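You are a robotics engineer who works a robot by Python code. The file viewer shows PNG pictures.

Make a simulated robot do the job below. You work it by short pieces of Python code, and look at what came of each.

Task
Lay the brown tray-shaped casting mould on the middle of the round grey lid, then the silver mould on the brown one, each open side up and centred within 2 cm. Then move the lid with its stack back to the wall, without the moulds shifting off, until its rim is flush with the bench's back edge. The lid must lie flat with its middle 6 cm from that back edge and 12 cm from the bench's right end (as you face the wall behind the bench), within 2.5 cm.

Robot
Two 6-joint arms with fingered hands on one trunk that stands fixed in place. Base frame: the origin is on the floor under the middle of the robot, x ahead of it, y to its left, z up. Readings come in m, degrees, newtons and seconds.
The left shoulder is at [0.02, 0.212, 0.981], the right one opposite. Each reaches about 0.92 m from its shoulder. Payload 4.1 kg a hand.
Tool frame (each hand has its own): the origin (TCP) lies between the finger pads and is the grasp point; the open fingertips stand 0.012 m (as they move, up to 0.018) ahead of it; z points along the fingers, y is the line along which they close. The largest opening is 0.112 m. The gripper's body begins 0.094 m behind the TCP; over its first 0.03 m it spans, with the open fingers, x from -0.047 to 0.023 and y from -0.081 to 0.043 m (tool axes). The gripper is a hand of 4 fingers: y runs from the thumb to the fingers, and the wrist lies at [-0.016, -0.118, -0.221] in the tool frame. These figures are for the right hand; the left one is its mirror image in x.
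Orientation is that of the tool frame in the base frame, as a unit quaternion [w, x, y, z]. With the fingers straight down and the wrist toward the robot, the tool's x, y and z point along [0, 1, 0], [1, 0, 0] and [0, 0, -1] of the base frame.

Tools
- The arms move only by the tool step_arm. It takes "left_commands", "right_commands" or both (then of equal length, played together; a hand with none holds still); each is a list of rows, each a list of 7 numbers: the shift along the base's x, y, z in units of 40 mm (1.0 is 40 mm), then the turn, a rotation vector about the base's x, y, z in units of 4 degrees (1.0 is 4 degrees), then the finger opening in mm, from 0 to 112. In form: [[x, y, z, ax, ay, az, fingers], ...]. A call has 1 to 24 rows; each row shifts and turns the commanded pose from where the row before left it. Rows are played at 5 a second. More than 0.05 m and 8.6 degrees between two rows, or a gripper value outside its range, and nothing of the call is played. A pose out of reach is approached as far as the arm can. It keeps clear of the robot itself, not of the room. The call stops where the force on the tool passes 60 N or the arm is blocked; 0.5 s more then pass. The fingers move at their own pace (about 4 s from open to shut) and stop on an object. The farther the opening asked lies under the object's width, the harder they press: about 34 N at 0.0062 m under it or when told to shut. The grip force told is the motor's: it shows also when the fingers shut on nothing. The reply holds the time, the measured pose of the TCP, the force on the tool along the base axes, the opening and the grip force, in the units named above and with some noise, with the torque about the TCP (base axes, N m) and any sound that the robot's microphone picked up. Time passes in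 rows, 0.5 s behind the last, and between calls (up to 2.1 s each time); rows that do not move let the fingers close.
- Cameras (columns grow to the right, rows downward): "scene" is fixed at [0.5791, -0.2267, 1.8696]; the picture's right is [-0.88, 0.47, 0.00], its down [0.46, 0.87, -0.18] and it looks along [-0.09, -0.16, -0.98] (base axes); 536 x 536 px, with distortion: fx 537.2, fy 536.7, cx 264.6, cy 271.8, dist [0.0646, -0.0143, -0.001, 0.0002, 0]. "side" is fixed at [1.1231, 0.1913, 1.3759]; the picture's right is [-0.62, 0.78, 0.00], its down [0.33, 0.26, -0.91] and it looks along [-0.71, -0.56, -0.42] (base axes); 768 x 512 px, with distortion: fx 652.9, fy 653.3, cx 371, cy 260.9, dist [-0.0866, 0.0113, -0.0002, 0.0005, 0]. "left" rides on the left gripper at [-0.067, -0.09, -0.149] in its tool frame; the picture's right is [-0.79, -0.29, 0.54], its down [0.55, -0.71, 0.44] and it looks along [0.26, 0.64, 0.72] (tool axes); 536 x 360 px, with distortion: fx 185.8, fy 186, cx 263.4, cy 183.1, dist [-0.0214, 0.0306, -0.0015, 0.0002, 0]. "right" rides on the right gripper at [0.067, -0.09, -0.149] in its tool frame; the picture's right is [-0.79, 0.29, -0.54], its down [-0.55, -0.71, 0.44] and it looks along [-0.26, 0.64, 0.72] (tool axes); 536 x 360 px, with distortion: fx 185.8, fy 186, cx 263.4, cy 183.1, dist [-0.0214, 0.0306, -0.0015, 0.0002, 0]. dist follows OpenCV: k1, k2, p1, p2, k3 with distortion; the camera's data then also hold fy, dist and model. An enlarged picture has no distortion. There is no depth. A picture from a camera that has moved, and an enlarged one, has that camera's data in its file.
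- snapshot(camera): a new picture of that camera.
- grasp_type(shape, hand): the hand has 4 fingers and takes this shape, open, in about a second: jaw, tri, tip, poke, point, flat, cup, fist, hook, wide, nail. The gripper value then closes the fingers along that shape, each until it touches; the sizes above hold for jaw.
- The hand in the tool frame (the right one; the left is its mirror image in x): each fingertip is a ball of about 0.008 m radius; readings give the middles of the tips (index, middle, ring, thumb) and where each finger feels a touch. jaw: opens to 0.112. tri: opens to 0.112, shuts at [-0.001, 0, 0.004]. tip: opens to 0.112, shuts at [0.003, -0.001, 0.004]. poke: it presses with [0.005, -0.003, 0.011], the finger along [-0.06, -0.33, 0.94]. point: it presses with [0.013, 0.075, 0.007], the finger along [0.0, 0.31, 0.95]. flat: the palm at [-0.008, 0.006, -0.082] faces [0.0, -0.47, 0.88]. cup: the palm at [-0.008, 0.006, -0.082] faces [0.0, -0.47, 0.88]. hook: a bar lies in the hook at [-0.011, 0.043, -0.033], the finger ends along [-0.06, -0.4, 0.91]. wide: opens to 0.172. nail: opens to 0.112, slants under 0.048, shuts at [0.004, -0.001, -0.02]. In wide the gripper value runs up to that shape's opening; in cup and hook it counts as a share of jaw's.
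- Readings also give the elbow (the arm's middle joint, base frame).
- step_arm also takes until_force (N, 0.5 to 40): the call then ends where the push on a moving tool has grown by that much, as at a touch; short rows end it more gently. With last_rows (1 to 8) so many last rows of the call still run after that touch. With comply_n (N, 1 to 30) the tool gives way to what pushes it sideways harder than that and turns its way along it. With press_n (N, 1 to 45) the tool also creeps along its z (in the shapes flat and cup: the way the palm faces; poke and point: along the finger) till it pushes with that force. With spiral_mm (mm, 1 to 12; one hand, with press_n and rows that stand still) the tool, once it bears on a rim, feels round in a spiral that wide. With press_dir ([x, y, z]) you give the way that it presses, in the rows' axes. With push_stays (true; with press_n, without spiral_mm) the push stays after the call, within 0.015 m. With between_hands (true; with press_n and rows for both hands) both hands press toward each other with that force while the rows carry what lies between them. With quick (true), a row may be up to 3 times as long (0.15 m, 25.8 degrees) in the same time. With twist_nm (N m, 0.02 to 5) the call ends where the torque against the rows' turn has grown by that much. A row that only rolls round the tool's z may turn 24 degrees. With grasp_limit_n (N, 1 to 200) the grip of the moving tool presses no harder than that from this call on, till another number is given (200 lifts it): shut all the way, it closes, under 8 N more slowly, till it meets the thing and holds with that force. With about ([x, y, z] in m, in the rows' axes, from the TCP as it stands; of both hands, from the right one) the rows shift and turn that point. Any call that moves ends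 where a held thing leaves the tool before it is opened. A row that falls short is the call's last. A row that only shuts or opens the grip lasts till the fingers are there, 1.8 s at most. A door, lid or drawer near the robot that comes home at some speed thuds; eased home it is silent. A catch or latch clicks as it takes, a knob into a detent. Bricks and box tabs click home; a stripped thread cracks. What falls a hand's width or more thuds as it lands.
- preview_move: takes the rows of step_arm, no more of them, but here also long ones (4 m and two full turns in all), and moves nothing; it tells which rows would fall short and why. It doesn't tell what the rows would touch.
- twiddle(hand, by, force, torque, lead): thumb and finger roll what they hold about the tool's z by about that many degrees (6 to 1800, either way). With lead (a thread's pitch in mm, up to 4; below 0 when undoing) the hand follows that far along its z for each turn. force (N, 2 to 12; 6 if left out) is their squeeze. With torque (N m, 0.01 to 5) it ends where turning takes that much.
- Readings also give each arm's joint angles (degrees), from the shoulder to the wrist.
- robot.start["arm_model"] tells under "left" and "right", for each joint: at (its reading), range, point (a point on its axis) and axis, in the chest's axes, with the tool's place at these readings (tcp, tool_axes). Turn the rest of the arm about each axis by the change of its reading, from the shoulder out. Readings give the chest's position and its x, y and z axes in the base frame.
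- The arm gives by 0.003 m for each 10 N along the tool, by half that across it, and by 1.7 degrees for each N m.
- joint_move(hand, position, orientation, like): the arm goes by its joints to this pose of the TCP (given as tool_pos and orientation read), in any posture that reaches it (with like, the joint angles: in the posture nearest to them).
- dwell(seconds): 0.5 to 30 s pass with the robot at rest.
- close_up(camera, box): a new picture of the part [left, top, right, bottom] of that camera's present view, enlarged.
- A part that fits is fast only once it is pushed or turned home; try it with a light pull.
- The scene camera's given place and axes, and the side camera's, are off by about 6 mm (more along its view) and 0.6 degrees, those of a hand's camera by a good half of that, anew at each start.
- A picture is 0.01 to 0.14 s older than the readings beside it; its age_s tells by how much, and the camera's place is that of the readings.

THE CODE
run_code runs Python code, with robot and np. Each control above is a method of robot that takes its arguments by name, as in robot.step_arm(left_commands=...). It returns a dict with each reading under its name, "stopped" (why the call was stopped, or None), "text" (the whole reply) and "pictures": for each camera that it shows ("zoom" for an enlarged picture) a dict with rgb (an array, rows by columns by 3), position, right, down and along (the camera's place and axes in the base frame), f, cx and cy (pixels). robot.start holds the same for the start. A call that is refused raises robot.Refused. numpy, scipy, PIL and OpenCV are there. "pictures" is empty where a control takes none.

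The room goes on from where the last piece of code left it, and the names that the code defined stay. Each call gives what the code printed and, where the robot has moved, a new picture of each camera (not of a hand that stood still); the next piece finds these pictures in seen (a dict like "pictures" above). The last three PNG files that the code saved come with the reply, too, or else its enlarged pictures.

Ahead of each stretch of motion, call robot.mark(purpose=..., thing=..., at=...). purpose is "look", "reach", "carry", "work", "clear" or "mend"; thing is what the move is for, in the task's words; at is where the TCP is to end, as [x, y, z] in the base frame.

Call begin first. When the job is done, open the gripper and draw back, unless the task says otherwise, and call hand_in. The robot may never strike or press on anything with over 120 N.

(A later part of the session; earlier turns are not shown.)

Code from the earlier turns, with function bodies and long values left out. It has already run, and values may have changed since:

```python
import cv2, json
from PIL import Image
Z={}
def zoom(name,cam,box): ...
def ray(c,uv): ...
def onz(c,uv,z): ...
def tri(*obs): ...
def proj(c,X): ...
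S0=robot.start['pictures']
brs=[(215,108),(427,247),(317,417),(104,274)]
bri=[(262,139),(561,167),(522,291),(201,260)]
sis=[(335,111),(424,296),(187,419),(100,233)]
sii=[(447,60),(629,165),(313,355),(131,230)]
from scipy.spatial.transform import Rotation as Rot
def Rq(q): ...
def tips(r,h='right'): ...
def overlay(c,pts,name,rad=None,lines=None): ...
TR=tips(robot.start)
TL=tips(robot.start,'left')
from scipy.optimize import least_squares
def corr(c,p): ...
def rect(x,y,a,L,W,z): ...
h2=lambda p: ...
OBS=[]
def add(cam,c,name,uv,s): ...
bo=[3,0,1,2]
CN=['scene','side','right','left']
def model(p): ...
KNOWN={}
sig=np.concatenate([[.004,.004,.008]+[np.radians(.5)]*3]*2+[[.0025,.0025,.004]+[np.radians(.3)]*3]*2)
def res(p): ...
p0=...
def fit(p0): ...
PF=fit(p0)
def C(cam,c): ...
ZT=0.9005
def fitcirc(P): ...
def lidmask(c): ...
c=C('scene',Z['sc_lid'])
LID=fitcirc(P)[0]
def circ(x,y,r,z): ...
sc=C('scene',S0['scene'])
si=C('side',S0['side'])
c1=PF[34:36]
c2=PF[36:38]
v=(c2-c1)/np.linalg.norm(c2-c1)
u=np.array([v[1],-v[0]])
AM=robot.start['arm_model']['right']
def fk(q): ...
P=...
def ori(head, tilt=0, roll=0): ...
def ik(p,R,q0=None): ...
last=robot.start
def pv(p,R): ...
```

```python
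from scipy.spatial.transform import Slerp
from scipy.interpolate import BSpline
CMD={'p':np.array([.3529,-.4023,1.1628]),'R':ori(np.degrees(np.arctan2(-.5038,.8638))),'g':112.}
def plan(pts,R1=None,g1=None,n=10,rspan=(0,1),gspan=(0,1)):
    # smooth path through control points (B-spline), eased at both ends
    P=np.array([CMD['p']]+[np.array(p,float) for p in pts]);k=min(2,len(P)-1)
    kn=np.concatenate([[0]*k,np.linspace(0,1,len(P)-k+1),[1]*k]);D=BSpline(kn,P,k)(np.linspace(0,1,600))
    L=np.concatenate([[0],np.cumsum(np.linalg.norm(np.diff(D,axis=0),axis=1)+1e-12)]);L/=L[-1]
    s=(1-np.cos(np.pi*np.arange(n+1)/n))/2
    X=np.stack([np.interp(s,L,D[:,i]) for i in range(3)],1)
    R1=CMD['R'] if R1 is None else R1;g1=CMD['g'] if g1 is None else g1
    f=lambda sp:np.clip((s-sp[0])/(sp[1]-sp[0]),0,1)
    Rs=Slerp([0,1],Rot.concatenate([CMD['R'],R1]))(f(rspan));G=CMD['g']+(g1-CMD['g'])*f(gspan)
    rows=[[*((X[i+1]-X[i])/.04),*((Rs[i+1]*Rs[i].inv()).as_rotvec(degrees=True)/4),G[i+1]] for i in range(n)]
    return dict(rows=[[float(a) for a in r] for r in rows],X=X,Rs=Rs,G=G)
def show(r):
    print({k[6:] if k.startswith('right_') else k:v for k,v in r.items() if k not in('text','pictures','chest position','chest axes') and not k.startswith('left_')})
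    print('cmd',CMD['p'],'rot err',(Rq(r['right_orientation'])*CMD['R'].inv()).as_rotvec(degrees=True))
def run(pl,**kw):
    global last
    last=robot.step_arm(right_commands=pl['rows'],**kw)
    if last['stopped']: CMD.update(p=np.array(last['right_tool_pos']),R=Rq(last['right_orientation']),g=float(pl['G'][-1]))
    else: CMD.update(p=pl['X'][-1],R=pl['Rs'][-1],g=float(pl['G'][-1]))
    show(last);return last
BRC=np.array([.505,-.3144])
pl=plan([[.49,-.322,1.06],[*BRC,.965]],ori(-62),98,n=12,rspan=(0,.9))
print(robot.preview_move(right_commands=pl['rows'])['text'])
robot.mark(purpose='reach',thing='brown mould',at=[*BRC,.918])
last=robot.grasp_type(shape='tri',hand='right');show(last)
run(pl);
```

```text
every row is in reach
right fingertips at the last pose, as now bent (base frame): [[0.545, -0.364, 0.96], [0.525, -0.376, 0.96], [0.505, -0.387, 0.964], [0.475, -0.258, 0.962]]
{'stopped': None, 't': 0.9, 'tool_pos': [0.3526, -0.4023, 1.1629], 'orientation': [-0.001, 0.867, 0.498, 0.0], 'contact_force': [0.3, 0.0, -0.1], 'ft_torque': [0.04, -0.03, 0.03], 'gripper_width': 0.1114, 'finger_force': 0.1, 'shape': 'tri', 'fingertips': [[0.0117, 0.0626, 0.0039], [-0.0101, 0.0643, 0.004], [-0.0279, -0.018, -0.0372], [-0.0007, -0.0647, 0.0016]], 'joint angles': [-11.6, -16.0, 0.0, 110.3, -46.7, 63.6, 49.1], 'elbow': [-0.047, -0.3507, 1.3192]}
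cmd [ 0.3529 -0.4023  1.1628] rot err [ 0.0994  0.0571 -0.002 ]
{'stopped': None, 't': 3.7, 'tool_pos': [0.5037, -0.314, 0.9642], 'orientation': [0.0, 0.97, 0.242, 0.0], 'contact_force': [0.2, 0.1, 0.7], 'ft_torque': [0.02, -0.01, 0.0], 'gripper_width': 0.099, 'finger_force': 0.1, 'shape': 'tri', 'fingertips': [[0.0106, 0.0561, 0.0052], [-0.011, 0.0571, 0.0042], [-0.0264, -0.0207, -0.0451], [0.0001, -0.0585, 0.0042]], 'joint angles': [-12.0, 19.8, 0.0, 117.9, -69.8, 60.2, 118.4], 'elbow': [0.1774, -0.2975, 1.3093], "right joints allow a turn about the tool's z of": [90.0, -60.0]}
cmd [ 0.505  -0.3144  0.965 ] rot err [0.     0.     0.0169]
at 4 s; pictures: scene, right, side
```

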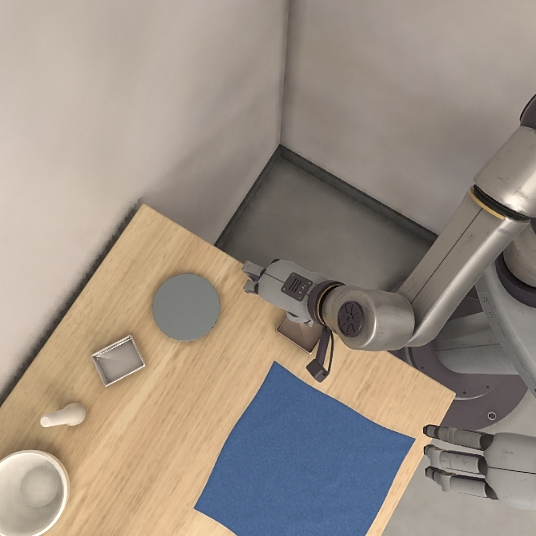

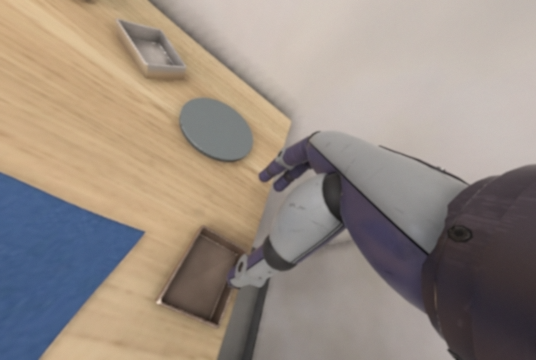

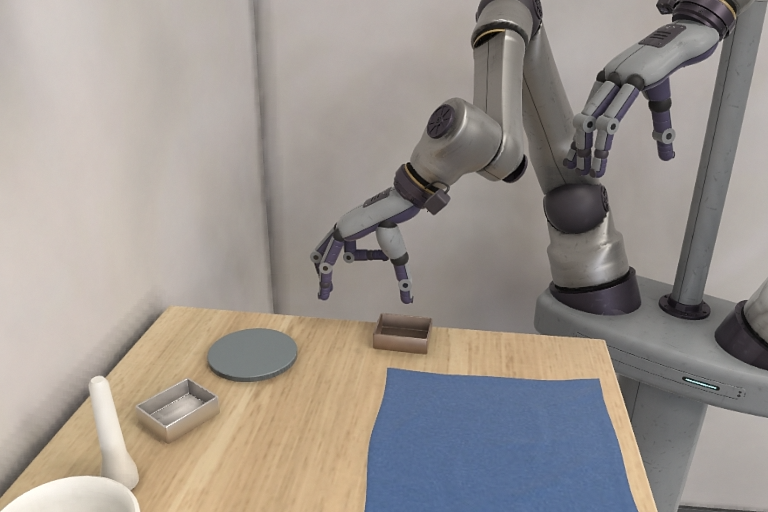

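```python
print(last['text'])
S1=seen
zoom('sc_br1','scene',[256,280,346,370]);zoom('si_br1','side',[340,290,468,375])
Image.fromarray(zoom('r1','right',[120,215,290,329])['rgb']).resize((1072,720),Image.BICUBIC).save('c.png')
Image.fromarray(Z['sc_br1']['rgb']).save('a.png');overlay(C('side',Z['si_br1']),tips(last),'b.png',.008);
```

```text
t: 3.7
left_tool_pos: [0.3919, -0.0276, 1.184]
left_orientation: [0.0, 0.867, 0.498, 0.0]
left_contact_force: [-0.1, 0.4, 0.2]
left_ft_torque: [-0.01, 0.04, 0.02]
left_gripper_width: 0.1117
left_finger_force: 0.0
left_shape: jaw
left_fingertips: [[-0.0114, 0.0632, 0.0029], [0.0111, 0.064, 0.0037], [0.0334, 0.0641, -0.0001], [-0.0004, -0.0639, 0.0029]]
left_joint angles: [-54.9, 12.8, 0.0, 93.5, -29.7, 57.6, 31.6]
left_elbow: [0.0883, 0.2428, 1.3492]
right_tool_pos: [0.5037, -0.314, 0.9642]
right_orientation: [0.0, 0.97, 0.242, 0.0]
right_contact_force: [0.2, 0.1, 0.7]
right_ft_torque: [0.02, -0.01, 0.0]
right_gripper_width: 0.099
right_finger_force: 0.1
right_shape: tri
right_fingertips: [[0.0106, 0.0561, 0.0052], [-0.011, 0.0571, 0.0042], [-0.0264, -0.0207, -0.0451], [0.0001, -0.0585, 0.0042]]
right_joint angles: [-12.0, 19.8, 0.0, 117.9, -69.8, 60.2, 118.4]
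right_elbow: [0.1774, -0.2975, 1.3093]
right joints allow a turn about the tool's z of: [90.0, -60.0]
chest position: [-0.0, -0.0, 0.981]
chest axes: [[1.0, 0.0, 0.0], [0.0, 1.0, 0.0], [0.0, 0.0, 1.0]]
at 4 s; pictures: c.png, a.png, b.png
```

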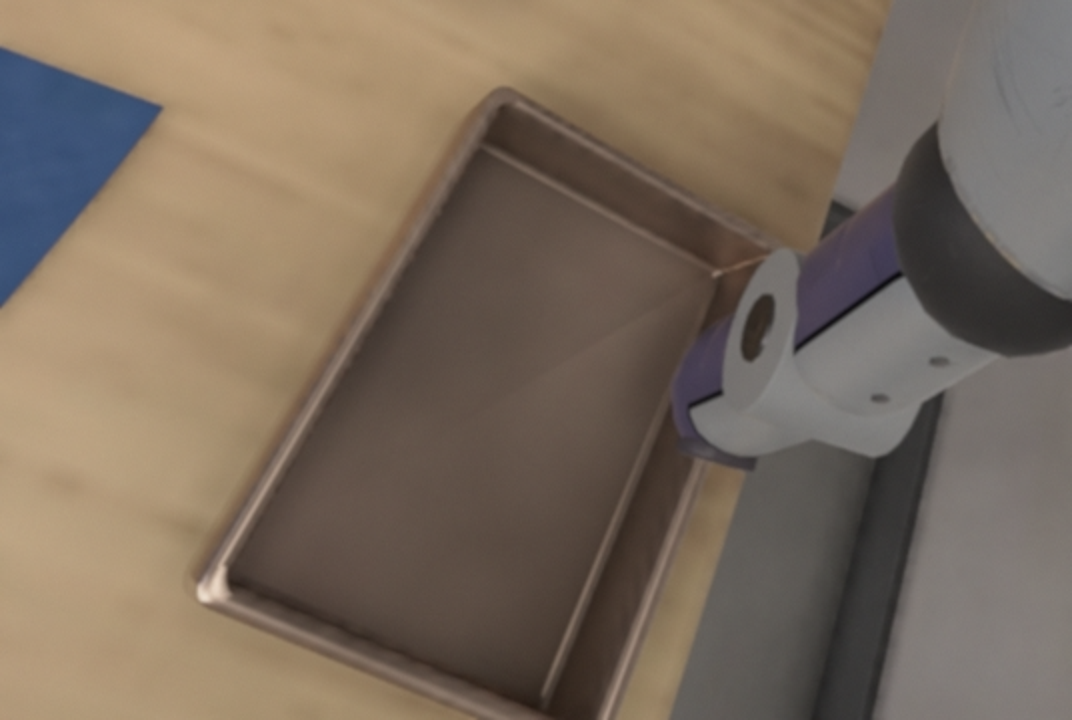

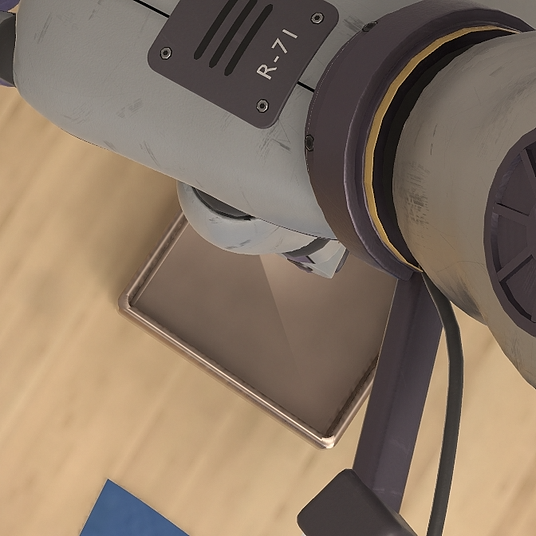

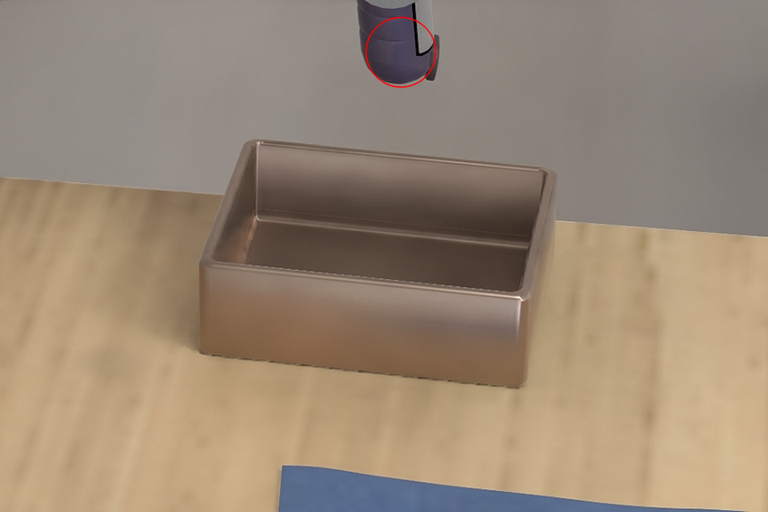

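```python
ZR=ZT+.024
c=C('side',Z['si_br1']);Q=np.array([onz(c,p,ZR) for p in [(248,138),(558,170),(528,299),(198,264)]]);print(Q,Q.mean(0))
c=C('scene',Z['sc_br1']);Q2=np.array([onz(c,p,ZR) for p in [(331,448),(116,302)]]);print(Q2,np.degrees(np.arctan2(*(Q2[1]-Q2[0])[[1,0]])))
c=C('right',Z['r1']);Q3=np.array([onz(c,h2(p),ZR) for p in [(194,603),(503,82)]]);print(Q3,np.degrees(np.arctan2(*(Q3[1]-Q3[0])[[1,0]])))
for q in (Q2,Q3): print(q.mean(0)[:2]-.0295*np.array([np.cos(np.radians(28)),np.sin(np.radians(28))]))
d=np.abs(S1['scene']['rgb'].astype(int)-S0['scene']['rgb']).max(2).astype(np.uint8)
Image.fromarray(np.clip(d*3.,0,255).astype(np.uint8)).save('a.png')
```

```text
[[ 0.4799 -0.3034  0.9245]
 [ 0.4465 -0.2372  0.9245]
 [ 0.4986 -0.2104  0.9245]
 [ 0.5326 -0.2769  0.9245]] [ 0.4894 -0.257   0.9245]
[[ 0.4981 -0.2099  0.9245]
 [ 0.5323 -0.276   0.9245]] -62.60138475681472
[[ 0.4979 -0.2045  0.9245]
 [ 0.5325 -0.271   0.9245]] -62.544504577023496
[ 0.4892 -0.2568]
[ 0.4891 -0.2516]
at 4 s; pictures: a.png
```

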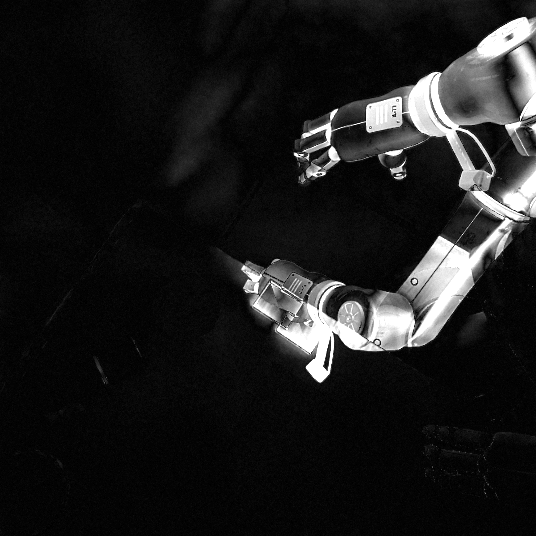

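```python
T1=tips(last)
overlay(C('side',zoom('si_R1','side',[295,230,423,315])),T1,'a.png',.008)
Image.fromarray(zoom('r1b','right',[100,10,310,151])['rgb']).resize((1072,720),Image.BICUBIC).save('b.png')
q=last['right_joint angles'];P=fk(q)[2];print(P)
overlay(C('scene',zoom('sc_w','scene',[236,220,536,520])),list(P[3:])+list(TL)+list(T1),'c.png',.008)
for z in (.965,.918):
    q2,e=ik(np.array([.4893,-.256,z]),ori(-62.6),q);P=fk(q2)[2];print(q2,P[3:],[np.linalg.norm(P[4:]-t,axis=1) for t in TL[[0,3]]])
print(pv([.4893,-.256,.955],ori(-62.6)));print(pv([.4893,-.256,.918],ori(-62.6)))
```

```text
[[ 0.02   -0.1566  0.8296]
 [ 0.02   -0.2119  0.981 ]
 [ 0.057  -0.2405  1.0824]
 [ 0.1767 -0.2964  1.3098]
 [ 0.2623 -0.265   1.2766]
 [ 0.4349 -0.2164  1.1861]
 [ 0.4545 -0.2535  1.1301]]
[-20.2  21.1   0.  119.9 -66.2  64.2 124.6] [[ 0.1775 -0.272   1.3148]
 [ 0.2572 -0.2284  1.2807]
 [ 0.4204 -0.1587  1.1865]
 [ 0.4398 -0.1961  1.1306]] [array([0.2626, 0.0918, 0.1364]), array([0.2652, 0.1833, 0.2309])]
[-17.2  24.6   0.  124.9 -72.6  59.6 132.9] [[ 0.1995 -0.2705  1.3037]
 [ 0.2731 -0.229   1.2562]
 [ 0.4203 -0.1585  1.139 ]
 [ 0.4397 -0.1959  1.083 ]] [array([0.2434, 0.1007, 0.1601]), array([0.253 , 0.1877, 0.2455])]
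every row is in reach
right fingertips at the last pose, as now bent (base frame): [[0.526, -0.301, 0.95], [0.507, -0.312, 0.951], [0.457, -0.25, 1.0], [0.464, -0.205, 0.951]]
every row is in reach
right fingertips at the last pose, as now bent (base frame): [[0.526, -0.301, 0.913], [0.507, -0.312, 0.914], [0.457, -0.25, 0.963], [0.464, -0.205, 0.914]]
at 4 s; pictures: scene, side, a.png, b.png, c.png
```

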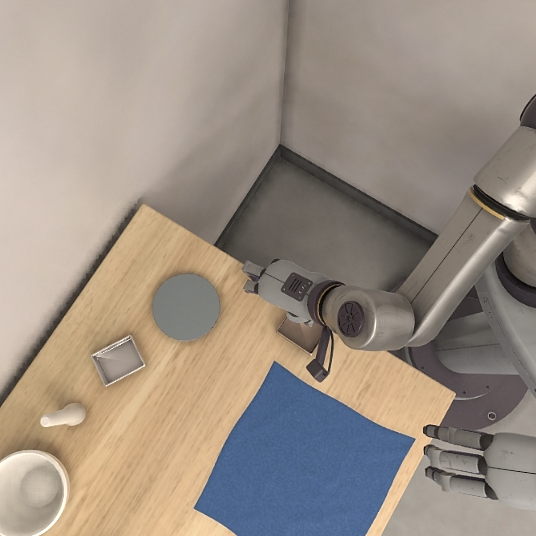

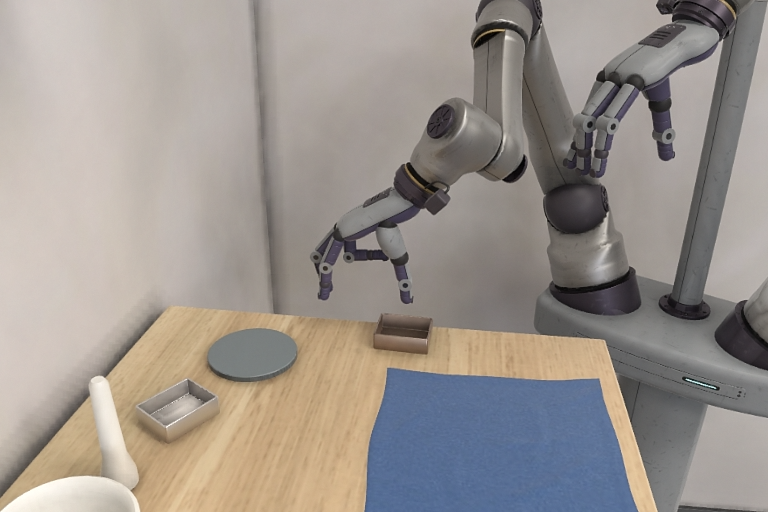

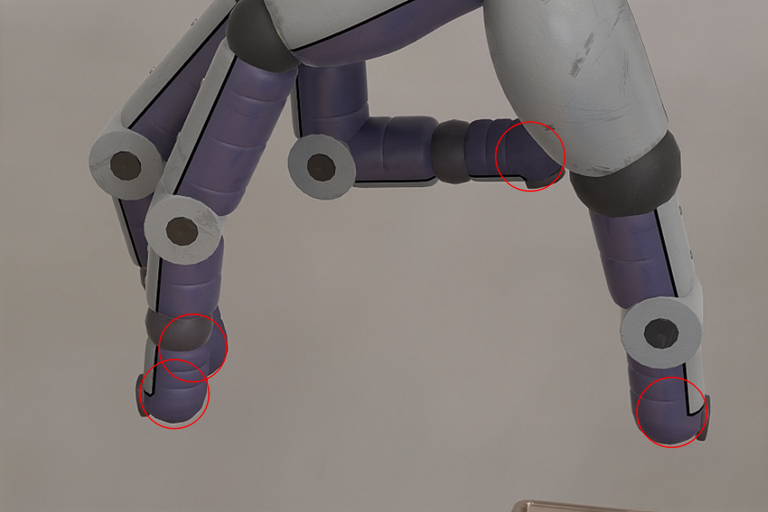

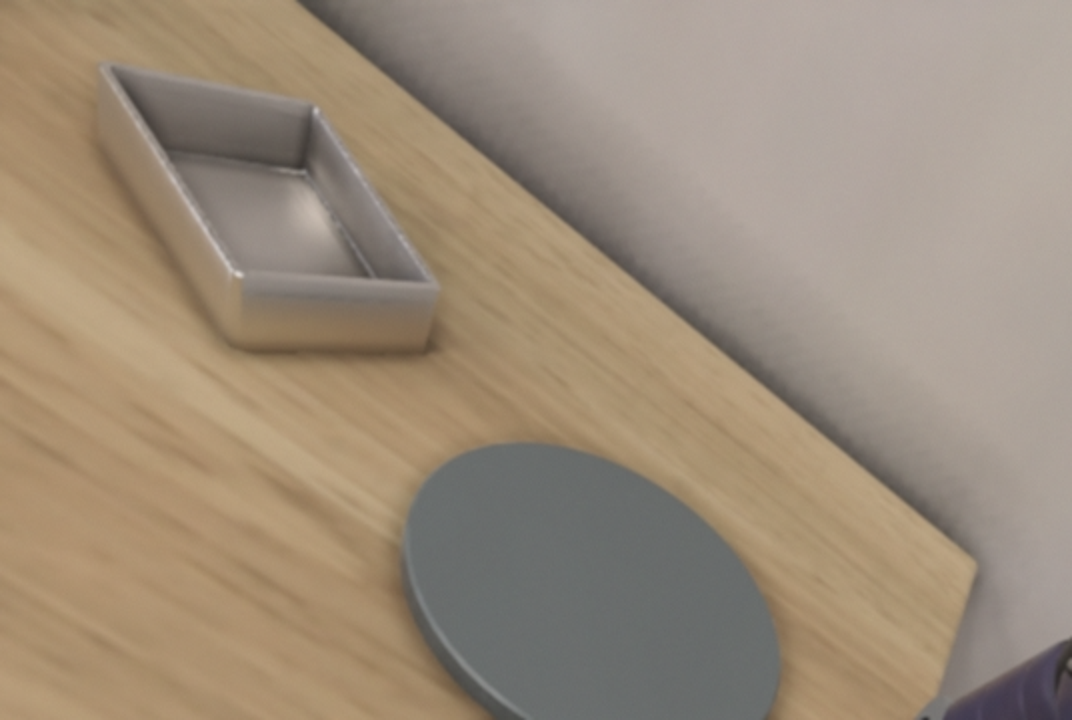

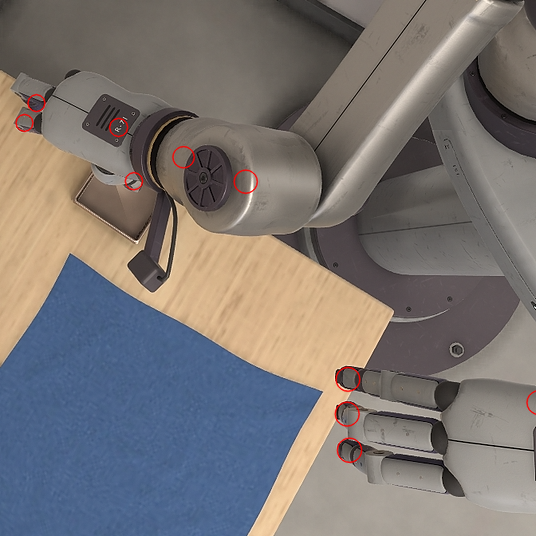

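```python
for i in range(4): KNOWN[f'T1{i}']=T1[i]
add('side',Z['si_R1'],'T10',(175,392),4);add('side',Z['si_R1'],'T11',(196,344),5);add('side',Z['si_R1'],'T13',(667,410),4)
for i,p in enumerate([(441,287),(235,277),(99,62),(319,102)]): add('right',Z['r1b'],f's{i}',h2(p),1.5)
add('right',Z['r1b'],'c1',h2((979,564)),2)
for i,p in enumerate([(248,138),(558,170),(528,299),(198,264)]): add('side',Z['si_br1'],f'n{bo[i]}',p,2.5)
add('scene',Z['sc_br1'],'n1',(331,448),2);add('scene',Z['sc_br1'],'n2',(116,302),2)
add('right',Z['r1'],'n1',h2((194,603)),2.5);add('right',Z['r1'],'n2',h2((503,82)),2.5)
model0=model
def model(p):
    P=model0(p)
    for i,X in enumerate(rect(*p[41:44],p[25],p[26],p[24]+p[27])):P[f'n{i}']=X
    return P
PF=fit(np.concatenate([PF,[.489,-.256,-1.09]]))
```

```text
cost 38.60653314345115 170
[[-0.002   0.0019  0.0163 -0.2036  0.158   0.3317]
 [-0.0005 -0.0035 -0.0052  0.1692 -0.1242 -0.2218]
 [ 0.0034 -0.001  -0.0057 -0.1373 -0.4112 -0.1139]
 [ 0.      0.0005 -0.     -0.3234 -0.1567  0.1421]]
[ 0.8996  0.0743  0.0589  0.0244  0.5048 -0.3139 -1.0812  0.7909 -0.359
 -0.009   0.632  -0.5984  0.3092 -0.0353  0.0739  0.0589  0.0236  0.489
 -0.2558 -1.0902]
[0.001  0.0003 0.0004 0.0006 0.0008 0.0007 0.005  0.0009 0.001  0.0048
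 0.0011 0.0015 0.0014 0.0011 0.0004 0.0004 0.0006 0.0008 0.0007 0.0074]
[('left', 's1', array([-0.8, -1.8])), ('right', 's2', array([-2. , -0.6])), ('right', 'n1', array([ 3.5, -3.4])), ('right', 'n2', array([ 2.2, -0.9]))]
at 4 s; pictures: none, as the robot has not moved
```

```python
ZT=.900;ZR=ZT+.024
BRC=np.array([.4897,-.2558])
pl=plan([[*BRC,.965],[*BRC,.945],[*BRC,.919]],ori(-62.5),98,n=9)
print(pl['X'])
robot.mark(purpose='reach',thing='brown mould',at=[*BRC,.919])
run(pl)
overlay(C('side',zoom('t','side',[340,275,468,360])),tips(last),'a.png',.008);
```

```text
[[ 0.505  -0.3144  0.965 ]
 [ 0.5042 -0.3115  0.965 ]
 [ 0.5021 -0.3031  0.9649]
 [ 0.4987 -0.2904  0.9645]
 [ 0.4946 -0.2747  0.9631]
 [ 0.4904 -0.2586  0.9589]
 [ 0.4897 -0.2558  0.9439]
 [ 0.4897 -0.2558  0.9306]
 [ 0.4897 -0.2558  0.922 ]
 [ 0.4897 -0.2558  0.919 ]]
{'stopped': None, 't': 5.9, 'tool_pos': [0.4912, -0.2549, 0.9174], 'orientation': [0.0, 0.972, 0.237, 0.0], 'contact_force': [0.7, 0.1, 0.0], 'ft_torque': [0.0, -0.05, 0.0], 'gripper_width': 0.099, 'finger_force': 0.0, 'shape': 'tri', 'fingertips': [[0.0106, 0.0561, 0.0052], [-0.011, 0.0571, 0.0042], [-0.0264, -0.0207, -0.0451], [0.0001, -0.0585, 0.0042]], 'joint angles': [-17.2, 24.7, 0.0, 124.8, -72.6, 59.6, 132.8], 'elbow': [0.1968, -0.2688, 1.3023], "right joints allow a turn about the tool's z of": [80.0, -70.0]}
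cmd [ 0.4897 -0.2558  0.919 ] rot err [ 0.      0.     -0.0942]
at 6 s; pictures: scene, right, side, a.png
```

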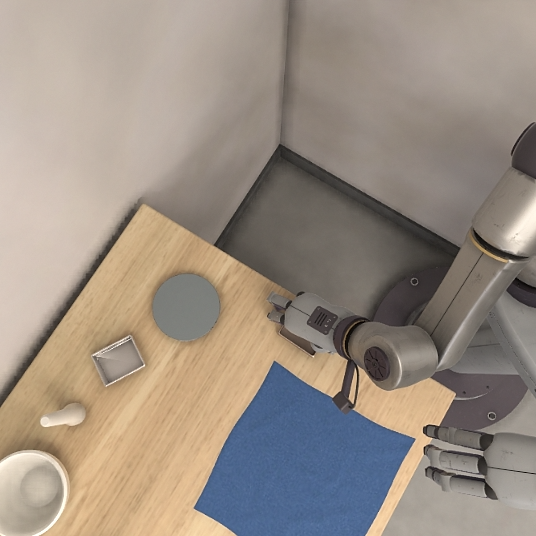

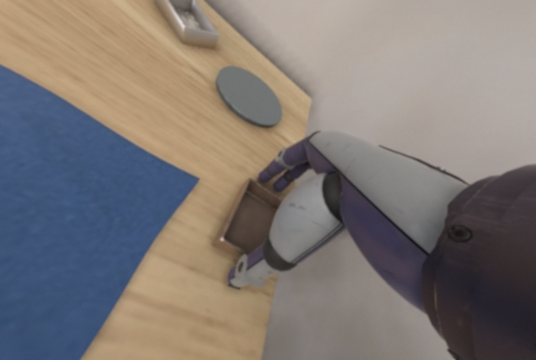

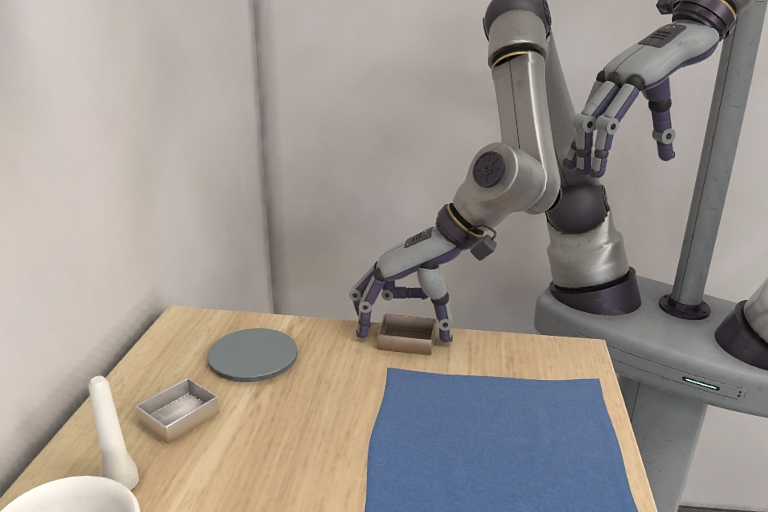

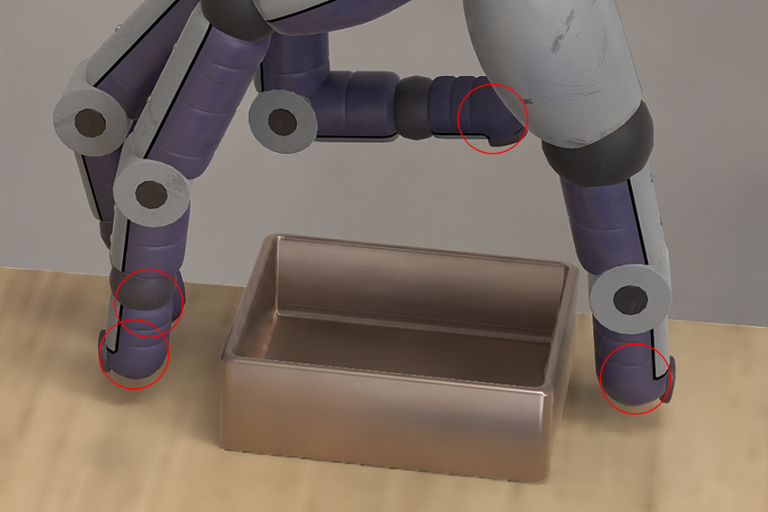

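```python
OBS[:]=[o for o in OBS if not o[2].startswith('n')]
Z['si_br2']=Z['t'];T2=tips(last)
for i in range(4): KNOWN[f'T2{i}']=T2[i]
add('side',Z['si_br2'],'T20',(137,349),4);add('side',Z['si_br2'],'T23',(633,373),4)
for i,p in enumerate([(269,232),(581,264),(552,394),(219,359)]): add('side',Z['si_br2'],f'n{bo[i]}',p,2.5)
PF=fit(PF)
M=model(PF);L=[M[f'n{i}'] for i in (0,1,2,3,0)]
overlay(C('right',zoom('r2','right',[170,165,340,279])),[],'a.png',lines=[L])
overlay(C('scene',zoom('t','scene',[256,280,346,370])),[],'b.png',lines=[L]);
```

```text
cost 24.882722839604956 166
[[-0.0013  0.0019  0.0143 -0.1962  0.0794  0.3579]
 [-0.0015 -0.0036 -0.0069  0.1531 -0.0914 -0.1651]
 [ 0.0016 -0.     -0.0091 -0.1278 -0.0453  0.061 ]
 [-0.0001  0.001  -0.0007 -0.2622 -0.2112  0.1697]]
[ 0.8996  0.0746  0.0591  0.0241  0.5052 -0.3141 -1.0825  0.792  -0.3594
 -0.0109  0.6326 -0.5995  0.3095 -0.035   0.074   0.0591  0.0239  0.4881
 -0.2514 -1.1005]
[0.0009 0.0004 0.0004 0.0006 0.0007 0.0007 0.0047 0.0008 0.0009 0.0047
 0.001  0.0013 0.0013 0.0011 0.0004 0.0004 0.0006 0.001  0.0008 0.0091]
[('left', 's1', array([-1. , -1.8]))]
at 6 s; pictures: a.png, b.png
```

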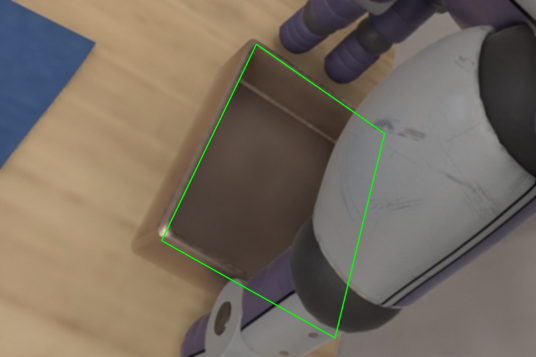

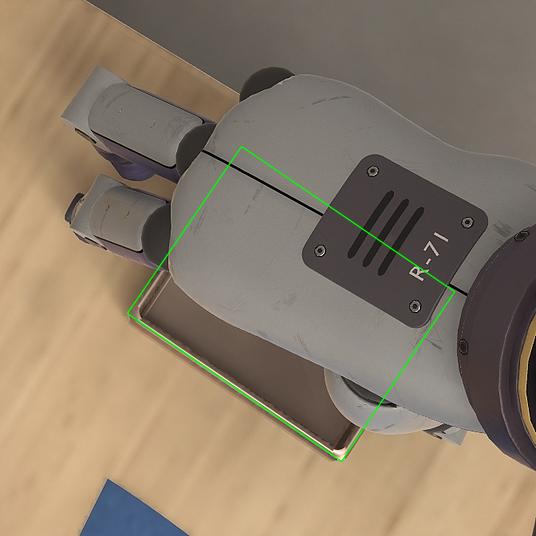

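```python
pl=plan([CMD['p']+[-.0018,.003,0]],ori(-62.8),82,n=3)
pl['rows']+= [[0,0,0,0,0,0,62.]]*2;pl['G'][-1]=62.
robot.mark(purpose='reach',thing='brown mould',at=[float(a) for a in pl['X'][-1]])
run(pl,grasp_limit_n=12)
overlay(C('side',zoom('t','side',[340,275,468,360])),tips(last),'a.png',.008,lines=[L]);
```

```text
{'stopped': None, 't': 8.1, 'tool_pos': [0.4877, -0.2538, 0.9174], 'orientation': [0.0, 0.972, 0.237, 0.0], 'contact_force': [0.6, 0.3, 0.0], 'mean force': [-0.02, 0.24, 0.05], 'ft_torque': [-0.02, -0.01, -0.03], 'gripper_width': 0.0704, 'finger_force': 12.3, 'shape': 'tri', 'fingertips': [[0.0104, 0.0422, 0.0056], [-0.0119, 0.0423, 0.0042], [-0.027, -0.0244, -0.0577], [0.0001, -0.044, 0.0031]], 'touch': [[0.0102, 0.0371, 0.0056], [-0.0116, 0.037, 0.0033], None, [-0.0001, -0.0376, 0.003]], 'joint angles': [-17.6, 24.5, 0.0, 125.1, -72.5, 59.8, 133.2], 'elbow': [0.1988, -0.2715, 1.3042], "right joints allow a turn about the tool's z of": [80.0, -80.0]}
cmd [ 0.4879 -0.2528  0.919 ] rot err [0.     0.     0.2058]
at 8 s; pictures: scene, right, side, a.png
```

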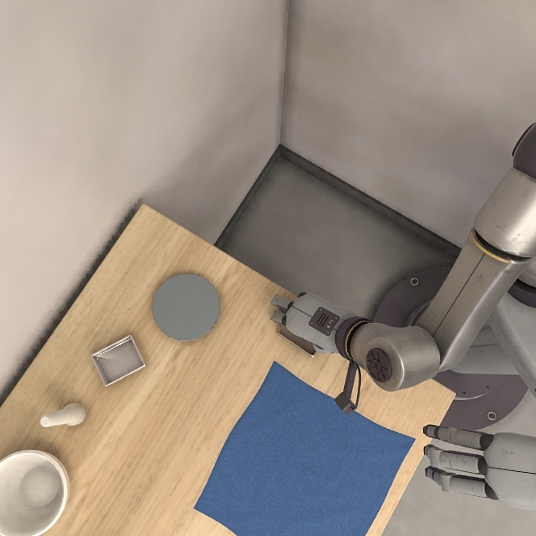

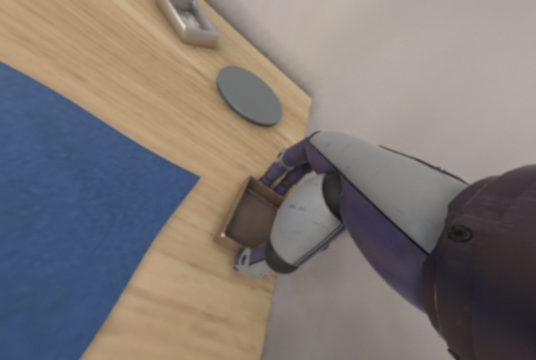

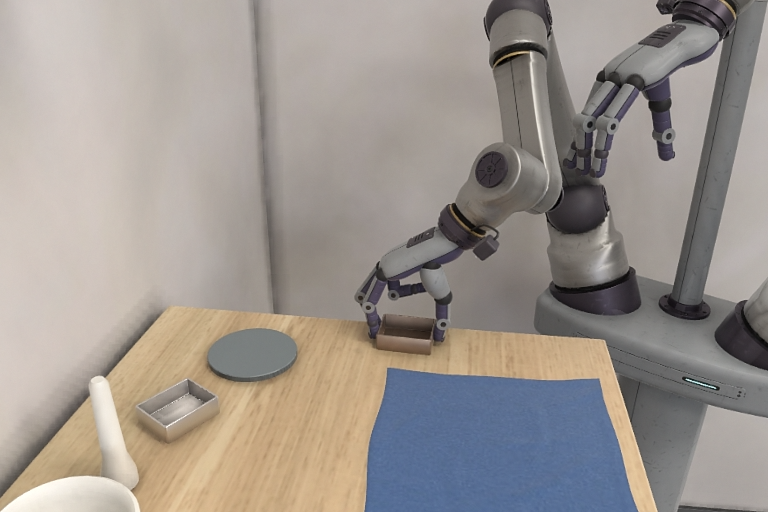

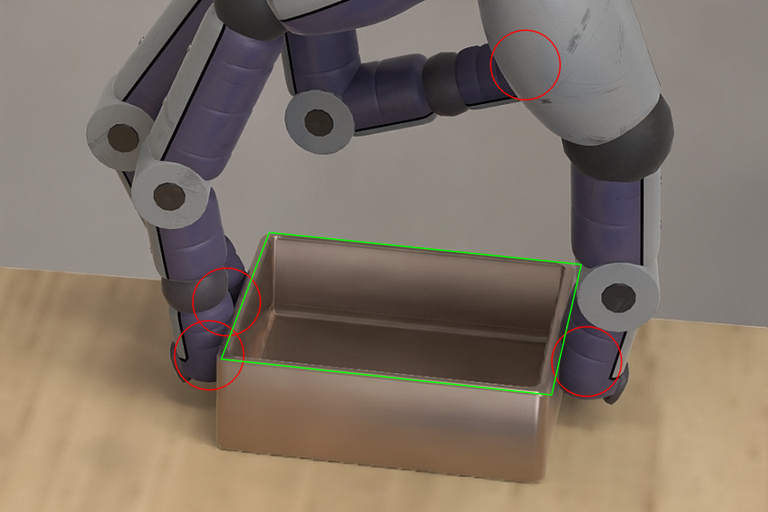

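```python
c=C('scene',zoom('t','scene',[142,262,232,352]));P=np.array([onz(c,p,ZT+.008) for p in lidmask(c)[::5]]);LID=fitcirc(P)[0];print(LID)
tgt=LID[:2]-[.0006,.001]
p=CMD['p']
pl=plan([[p[0],p[1],.965],[*tgt,.975],[*tgt,.94]],ori(-60.3),62,n=13,rspan=(.15,.9))
robot.mark(purpose='carry',thing='brown mould',at=[*map(float,tgt),.928])
run(pl)
overlay(C('side',zoom('si_p','side',[188,295,316,380])),[],'a.png',lines=[circ(*LID,ZT+.01)])
overlay(C('scene',zoom('sc_p','scene',[142,262,232,352])),[],'b.png',lines=[circ(*LID,ZT+.01)]);
```

```text
[ 0.6503 -0.389   0.0594]
{'stopped': None, 't': 11.2, 'tool_pos': [0.6511, -0.3912, 0.9394], 'orientation': [-0.001, 0.967, 0.256, 0.0], 'contact_force': [-0.5, -0.5, -2.7], 'ft_torque': [-0.02, 0.04, 0.01], 'gripper_width': 0.0725, 'finger_force': 11.8, 'shape': 'tri', 'fingertips': [[0.0104, 0.0422, 0.0056], [-0.0119, 0.0423, 0.0042], [-0.0275, -0.0247, -0.0638], [-0.0001, -0.0438, 0.0044]], 'touch': [[0.0099, 0.0371, 0.0045], [-0.0113, 0.0367, 0.0041], None, [0.0004, -0.0383, 0.0041]], 'joint angles': [-0.8, 40.3, 0.0, 80.2, -65.6, 57.6, 94.9], 'elbow': [0.2894, -0.2986, 1.2267], "right joints allow a turn about the tool's z of": [40.0, -50.0]}
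cmd [ 0.6497 -0.39    0.94  ] rot err [ 0.1107  0.0294 -0.0438]
at 11 s; pictures: scene, right, side, a.png, b.png
```

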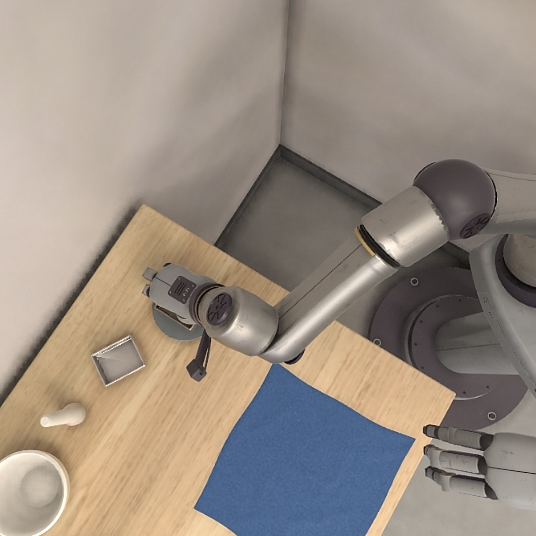

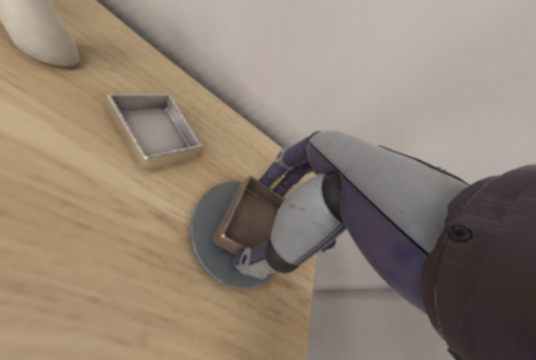

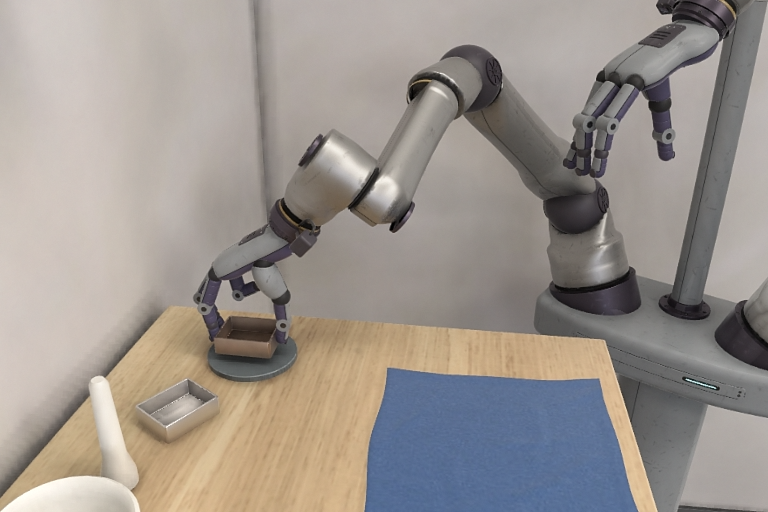

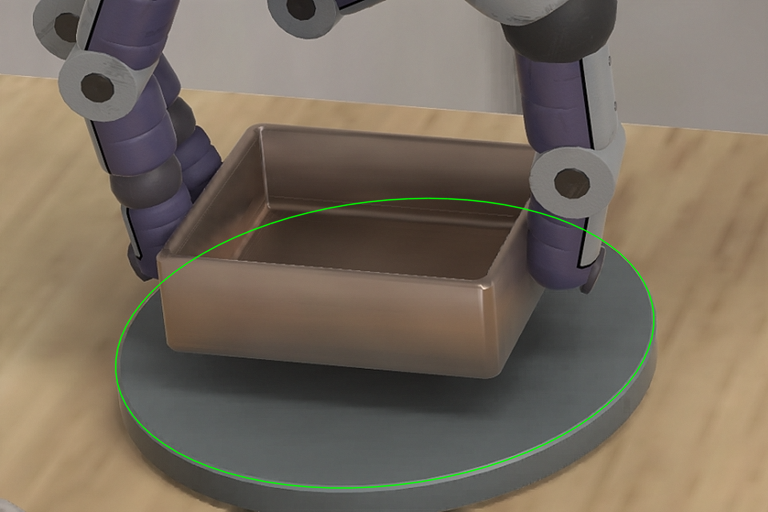

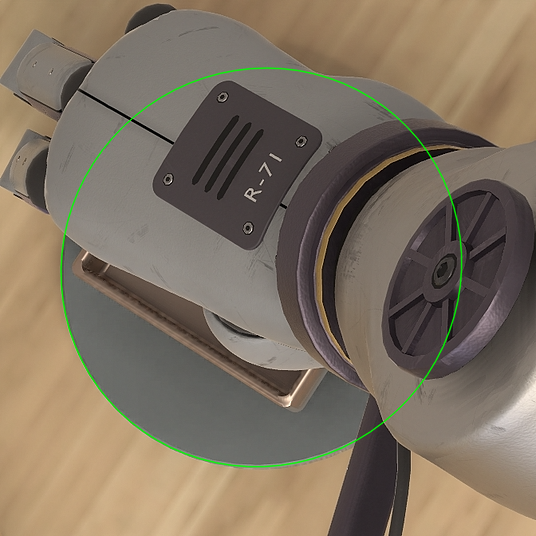

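```python
def fitbox(obs,x0,full=False):
    def pts(x):
        R=Rot.from_euler('zyx',[x[3],*(x[4:6] if full else (0,0))],degrees=True)
        T=rect(0,0,0,.0745,.0592,0);return R.apply(np.vstack([T,T-[0,0,.024]]))+x[:3]
    s=least_squares(lambda x:np.concatenate([proj(c,pts(x)[i])[0]-uv for c,i,uv in obs]),list(x0)+([0,0] if full else []),x_scale=[.001]*3+[1]*(3 if full else 1))
    print('box',s.x,'rms px',np.sqrt(np.mean(s.fun**2)).round(2));return s.x
a=C('side',Z['si_p']);b=C('scene',Z['sc_p'])
x=fitbox([(a,3,(254,123)),(a,2,(155,255)),(a,1,(493,288)),(b,2,(71,269)),(b,1,(295,411))],[.65,-.39,.945,-60])
d=LID[:2]-x[:2];print(d)
assert np.linalg.norm(d)<.006
pl=plan([[*(CMD['p'][:2]+d*.5),.9255]],n=5)
run(pl,until_force=3);
```

```text
box [  0.6517  -0.3895   0.9448 -60.381 ] rms px 2.13
[-0.0014  0.0005]
{'stopped': "stopped in row 5 (right hand): the force on the tool changed by as much as was asked; the commanded pose now lies on the row's line, as far along as the tool got", 't': 12.8, 'tool_pos': [0.6501, -0.3893, 0.9284], 'orientation': [-0.001, 0.967, 0.256, 0.0], 'contact_force': [0.1, 0.3, -2.1], 'ft_torque': [0.01, -0.02, 0.02], 'gripper_width': 0.0722, 'finger_force': 11.8, 'shape': 'tri', 'fingertips': [[0.0104, 0.0422, 0.0056], [-0.0119, 0.0423, 0.0042], [-0.0275, -0.0247, -0.0638], [-0.0001, -0.0438, 0.0044]], 'touch': [[0.0096, 0.0367, 0.0046], [-0.0109, 0.0364, 0.0041], None, [-0.0001, -0.0376, 0.0044]], 'joint angles': [-0.5, 40.6, 0.0, 81.9, -67.0, 56.5, 97.0], 'elbow': [0.2906, -0.2983, 1.2247], "right joints allow a turn about the tool's z of": [40.0, -40.0], 'stopped in row 5 (right hand)': "the force on the tool changed by as much as was asked; the commanded pose now lies on the row's line, as far along as the tool got"}
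cmd [ 0.6501 -0.3893  0.9284] rot err [0. 0. 0.]
at 13 s; pictures: scene, right, side
```

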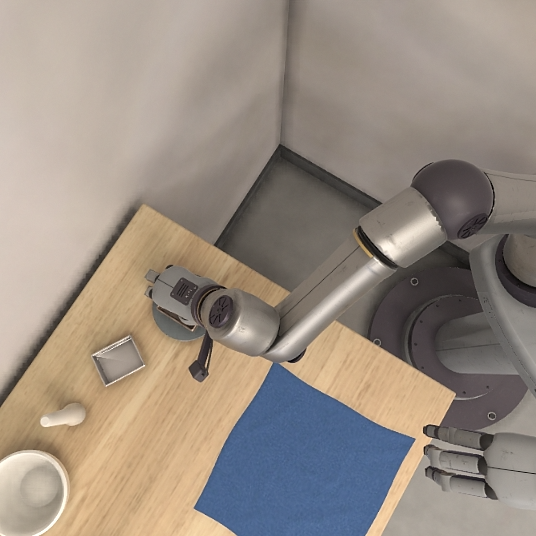

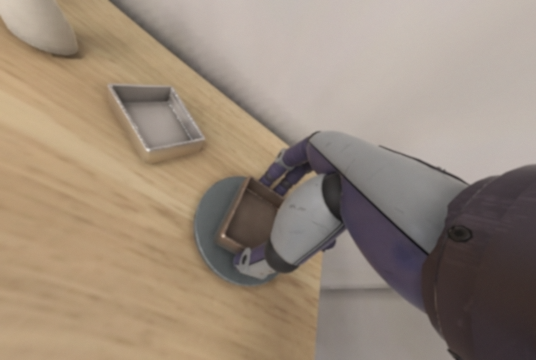

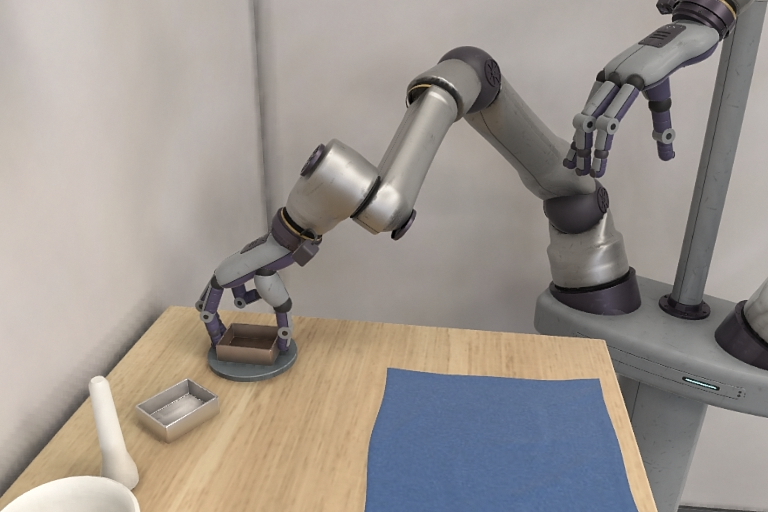

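```python
def boxlines(x):
    T=rect(x[0],x[1],np.radians(x[3]),.0745,.0592,x[2]);T=T[[0,1,2,3,0]];return [T,T-[0,0,.024]]
overlay(C('side',zoom('t','side',[188,300,316,385])),[],'a.png',lines=boxlines([*LID[:2],.934,-60.4]))
SIC=np.array([.792,-.3594])
overlay(C('right',zoom('t','right',[70,65,240,179])),[],'b.png',lines=boxlines([*SIC,.924,-.6]))
overlay(C('scene',zoom('t','scene',[74,316,164,406])),[],'c.png',lines=boxlines([*SIC,.924,-.6])[:1])
To=np.array([[0.0106,0.0566,0.0052],[-0.011,0.0576,0.0042],[0,-0.059,0.0042]]);Tc=np.array([[0.0104,0.0422,0.0056],[-0.0119,0.0423,0.0042],[0,-0.044,0.0035]])
q0=[4,58,0,40,-19,34,-2]
for hd,t,ro,z in [(-3,4.5,3,.919),(-3,4.5,-3,.919),(-3,5,-2,.919),(-3,5,0,.919),(-3,4,-3,.919),(-3,8,-3,.957),(-3,7,-3,.957)]:
    R=ori(hd,t,ro);p=np.array([.786,-.3585,z]);q,e=ik(p,R,q0);P=fk(q)[2]
    print(hd,t,ro,z,q,e,np.linalg.norm(P[5]-P[1]).round(4),(p+R.apply(To))[:,2],(p+R.apply(Tc))[:,2])
```

```text
-3 4.5 3 0.919 [  4.1  67.1   0.   16.5 -14.7  52.8  -3.7] 4.54 0.6624 [0.9188 0.9188 0.9102] [0.9173 0.9175 0.9121]
-3 4.5 -3 0.919 [  2.4  67.4   0.   18.3 -22.6  51.6  -0.8] 0.35 0.6637 [0.9177 0.9199 0.9102] [0.9162 0.9188 0.9121]
-3 5 -2 0.919 [  2.8  65.1   0.   23.6 -22.1  48.3   0.2] 0.0 0.6627 [0.9184 0.9202 0.9097] [0.9167 0.9189 0.9117]
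-3 5 0 0.919 [  3.3  67.3   0.   17.4 -18.5  51.8  -2.4] 0.85 0.663 [0.9188 0.9198 0.9097] [0.9171 0.9185 0.9117]
-3 4 -3 0.919 [  2.4  67.4   0.   18.3 -22.6  51.9  -0.7] 1.94 0.6637 [0.9172 0.9194 0.9107] [0.9158 0.9184 0.9124]
-3 8 -3 0.957 [  1.6  59.    0.   32.4 -25.6  43.4   3.6] 0.0 0.6593 [0.9592 0.9614 0.9446] [0.9568 0.9594 0.9474]
-3 7 -3 0.957 [  1.4  63.2   0.   21.8 -23.2  50.1   0.2] 0.0 0.6634 [0.9582 0.9604 0.9456] [0.9561 0.9586 0.9482]
at 13 s; pictures: a.png, b.png, c.png
```

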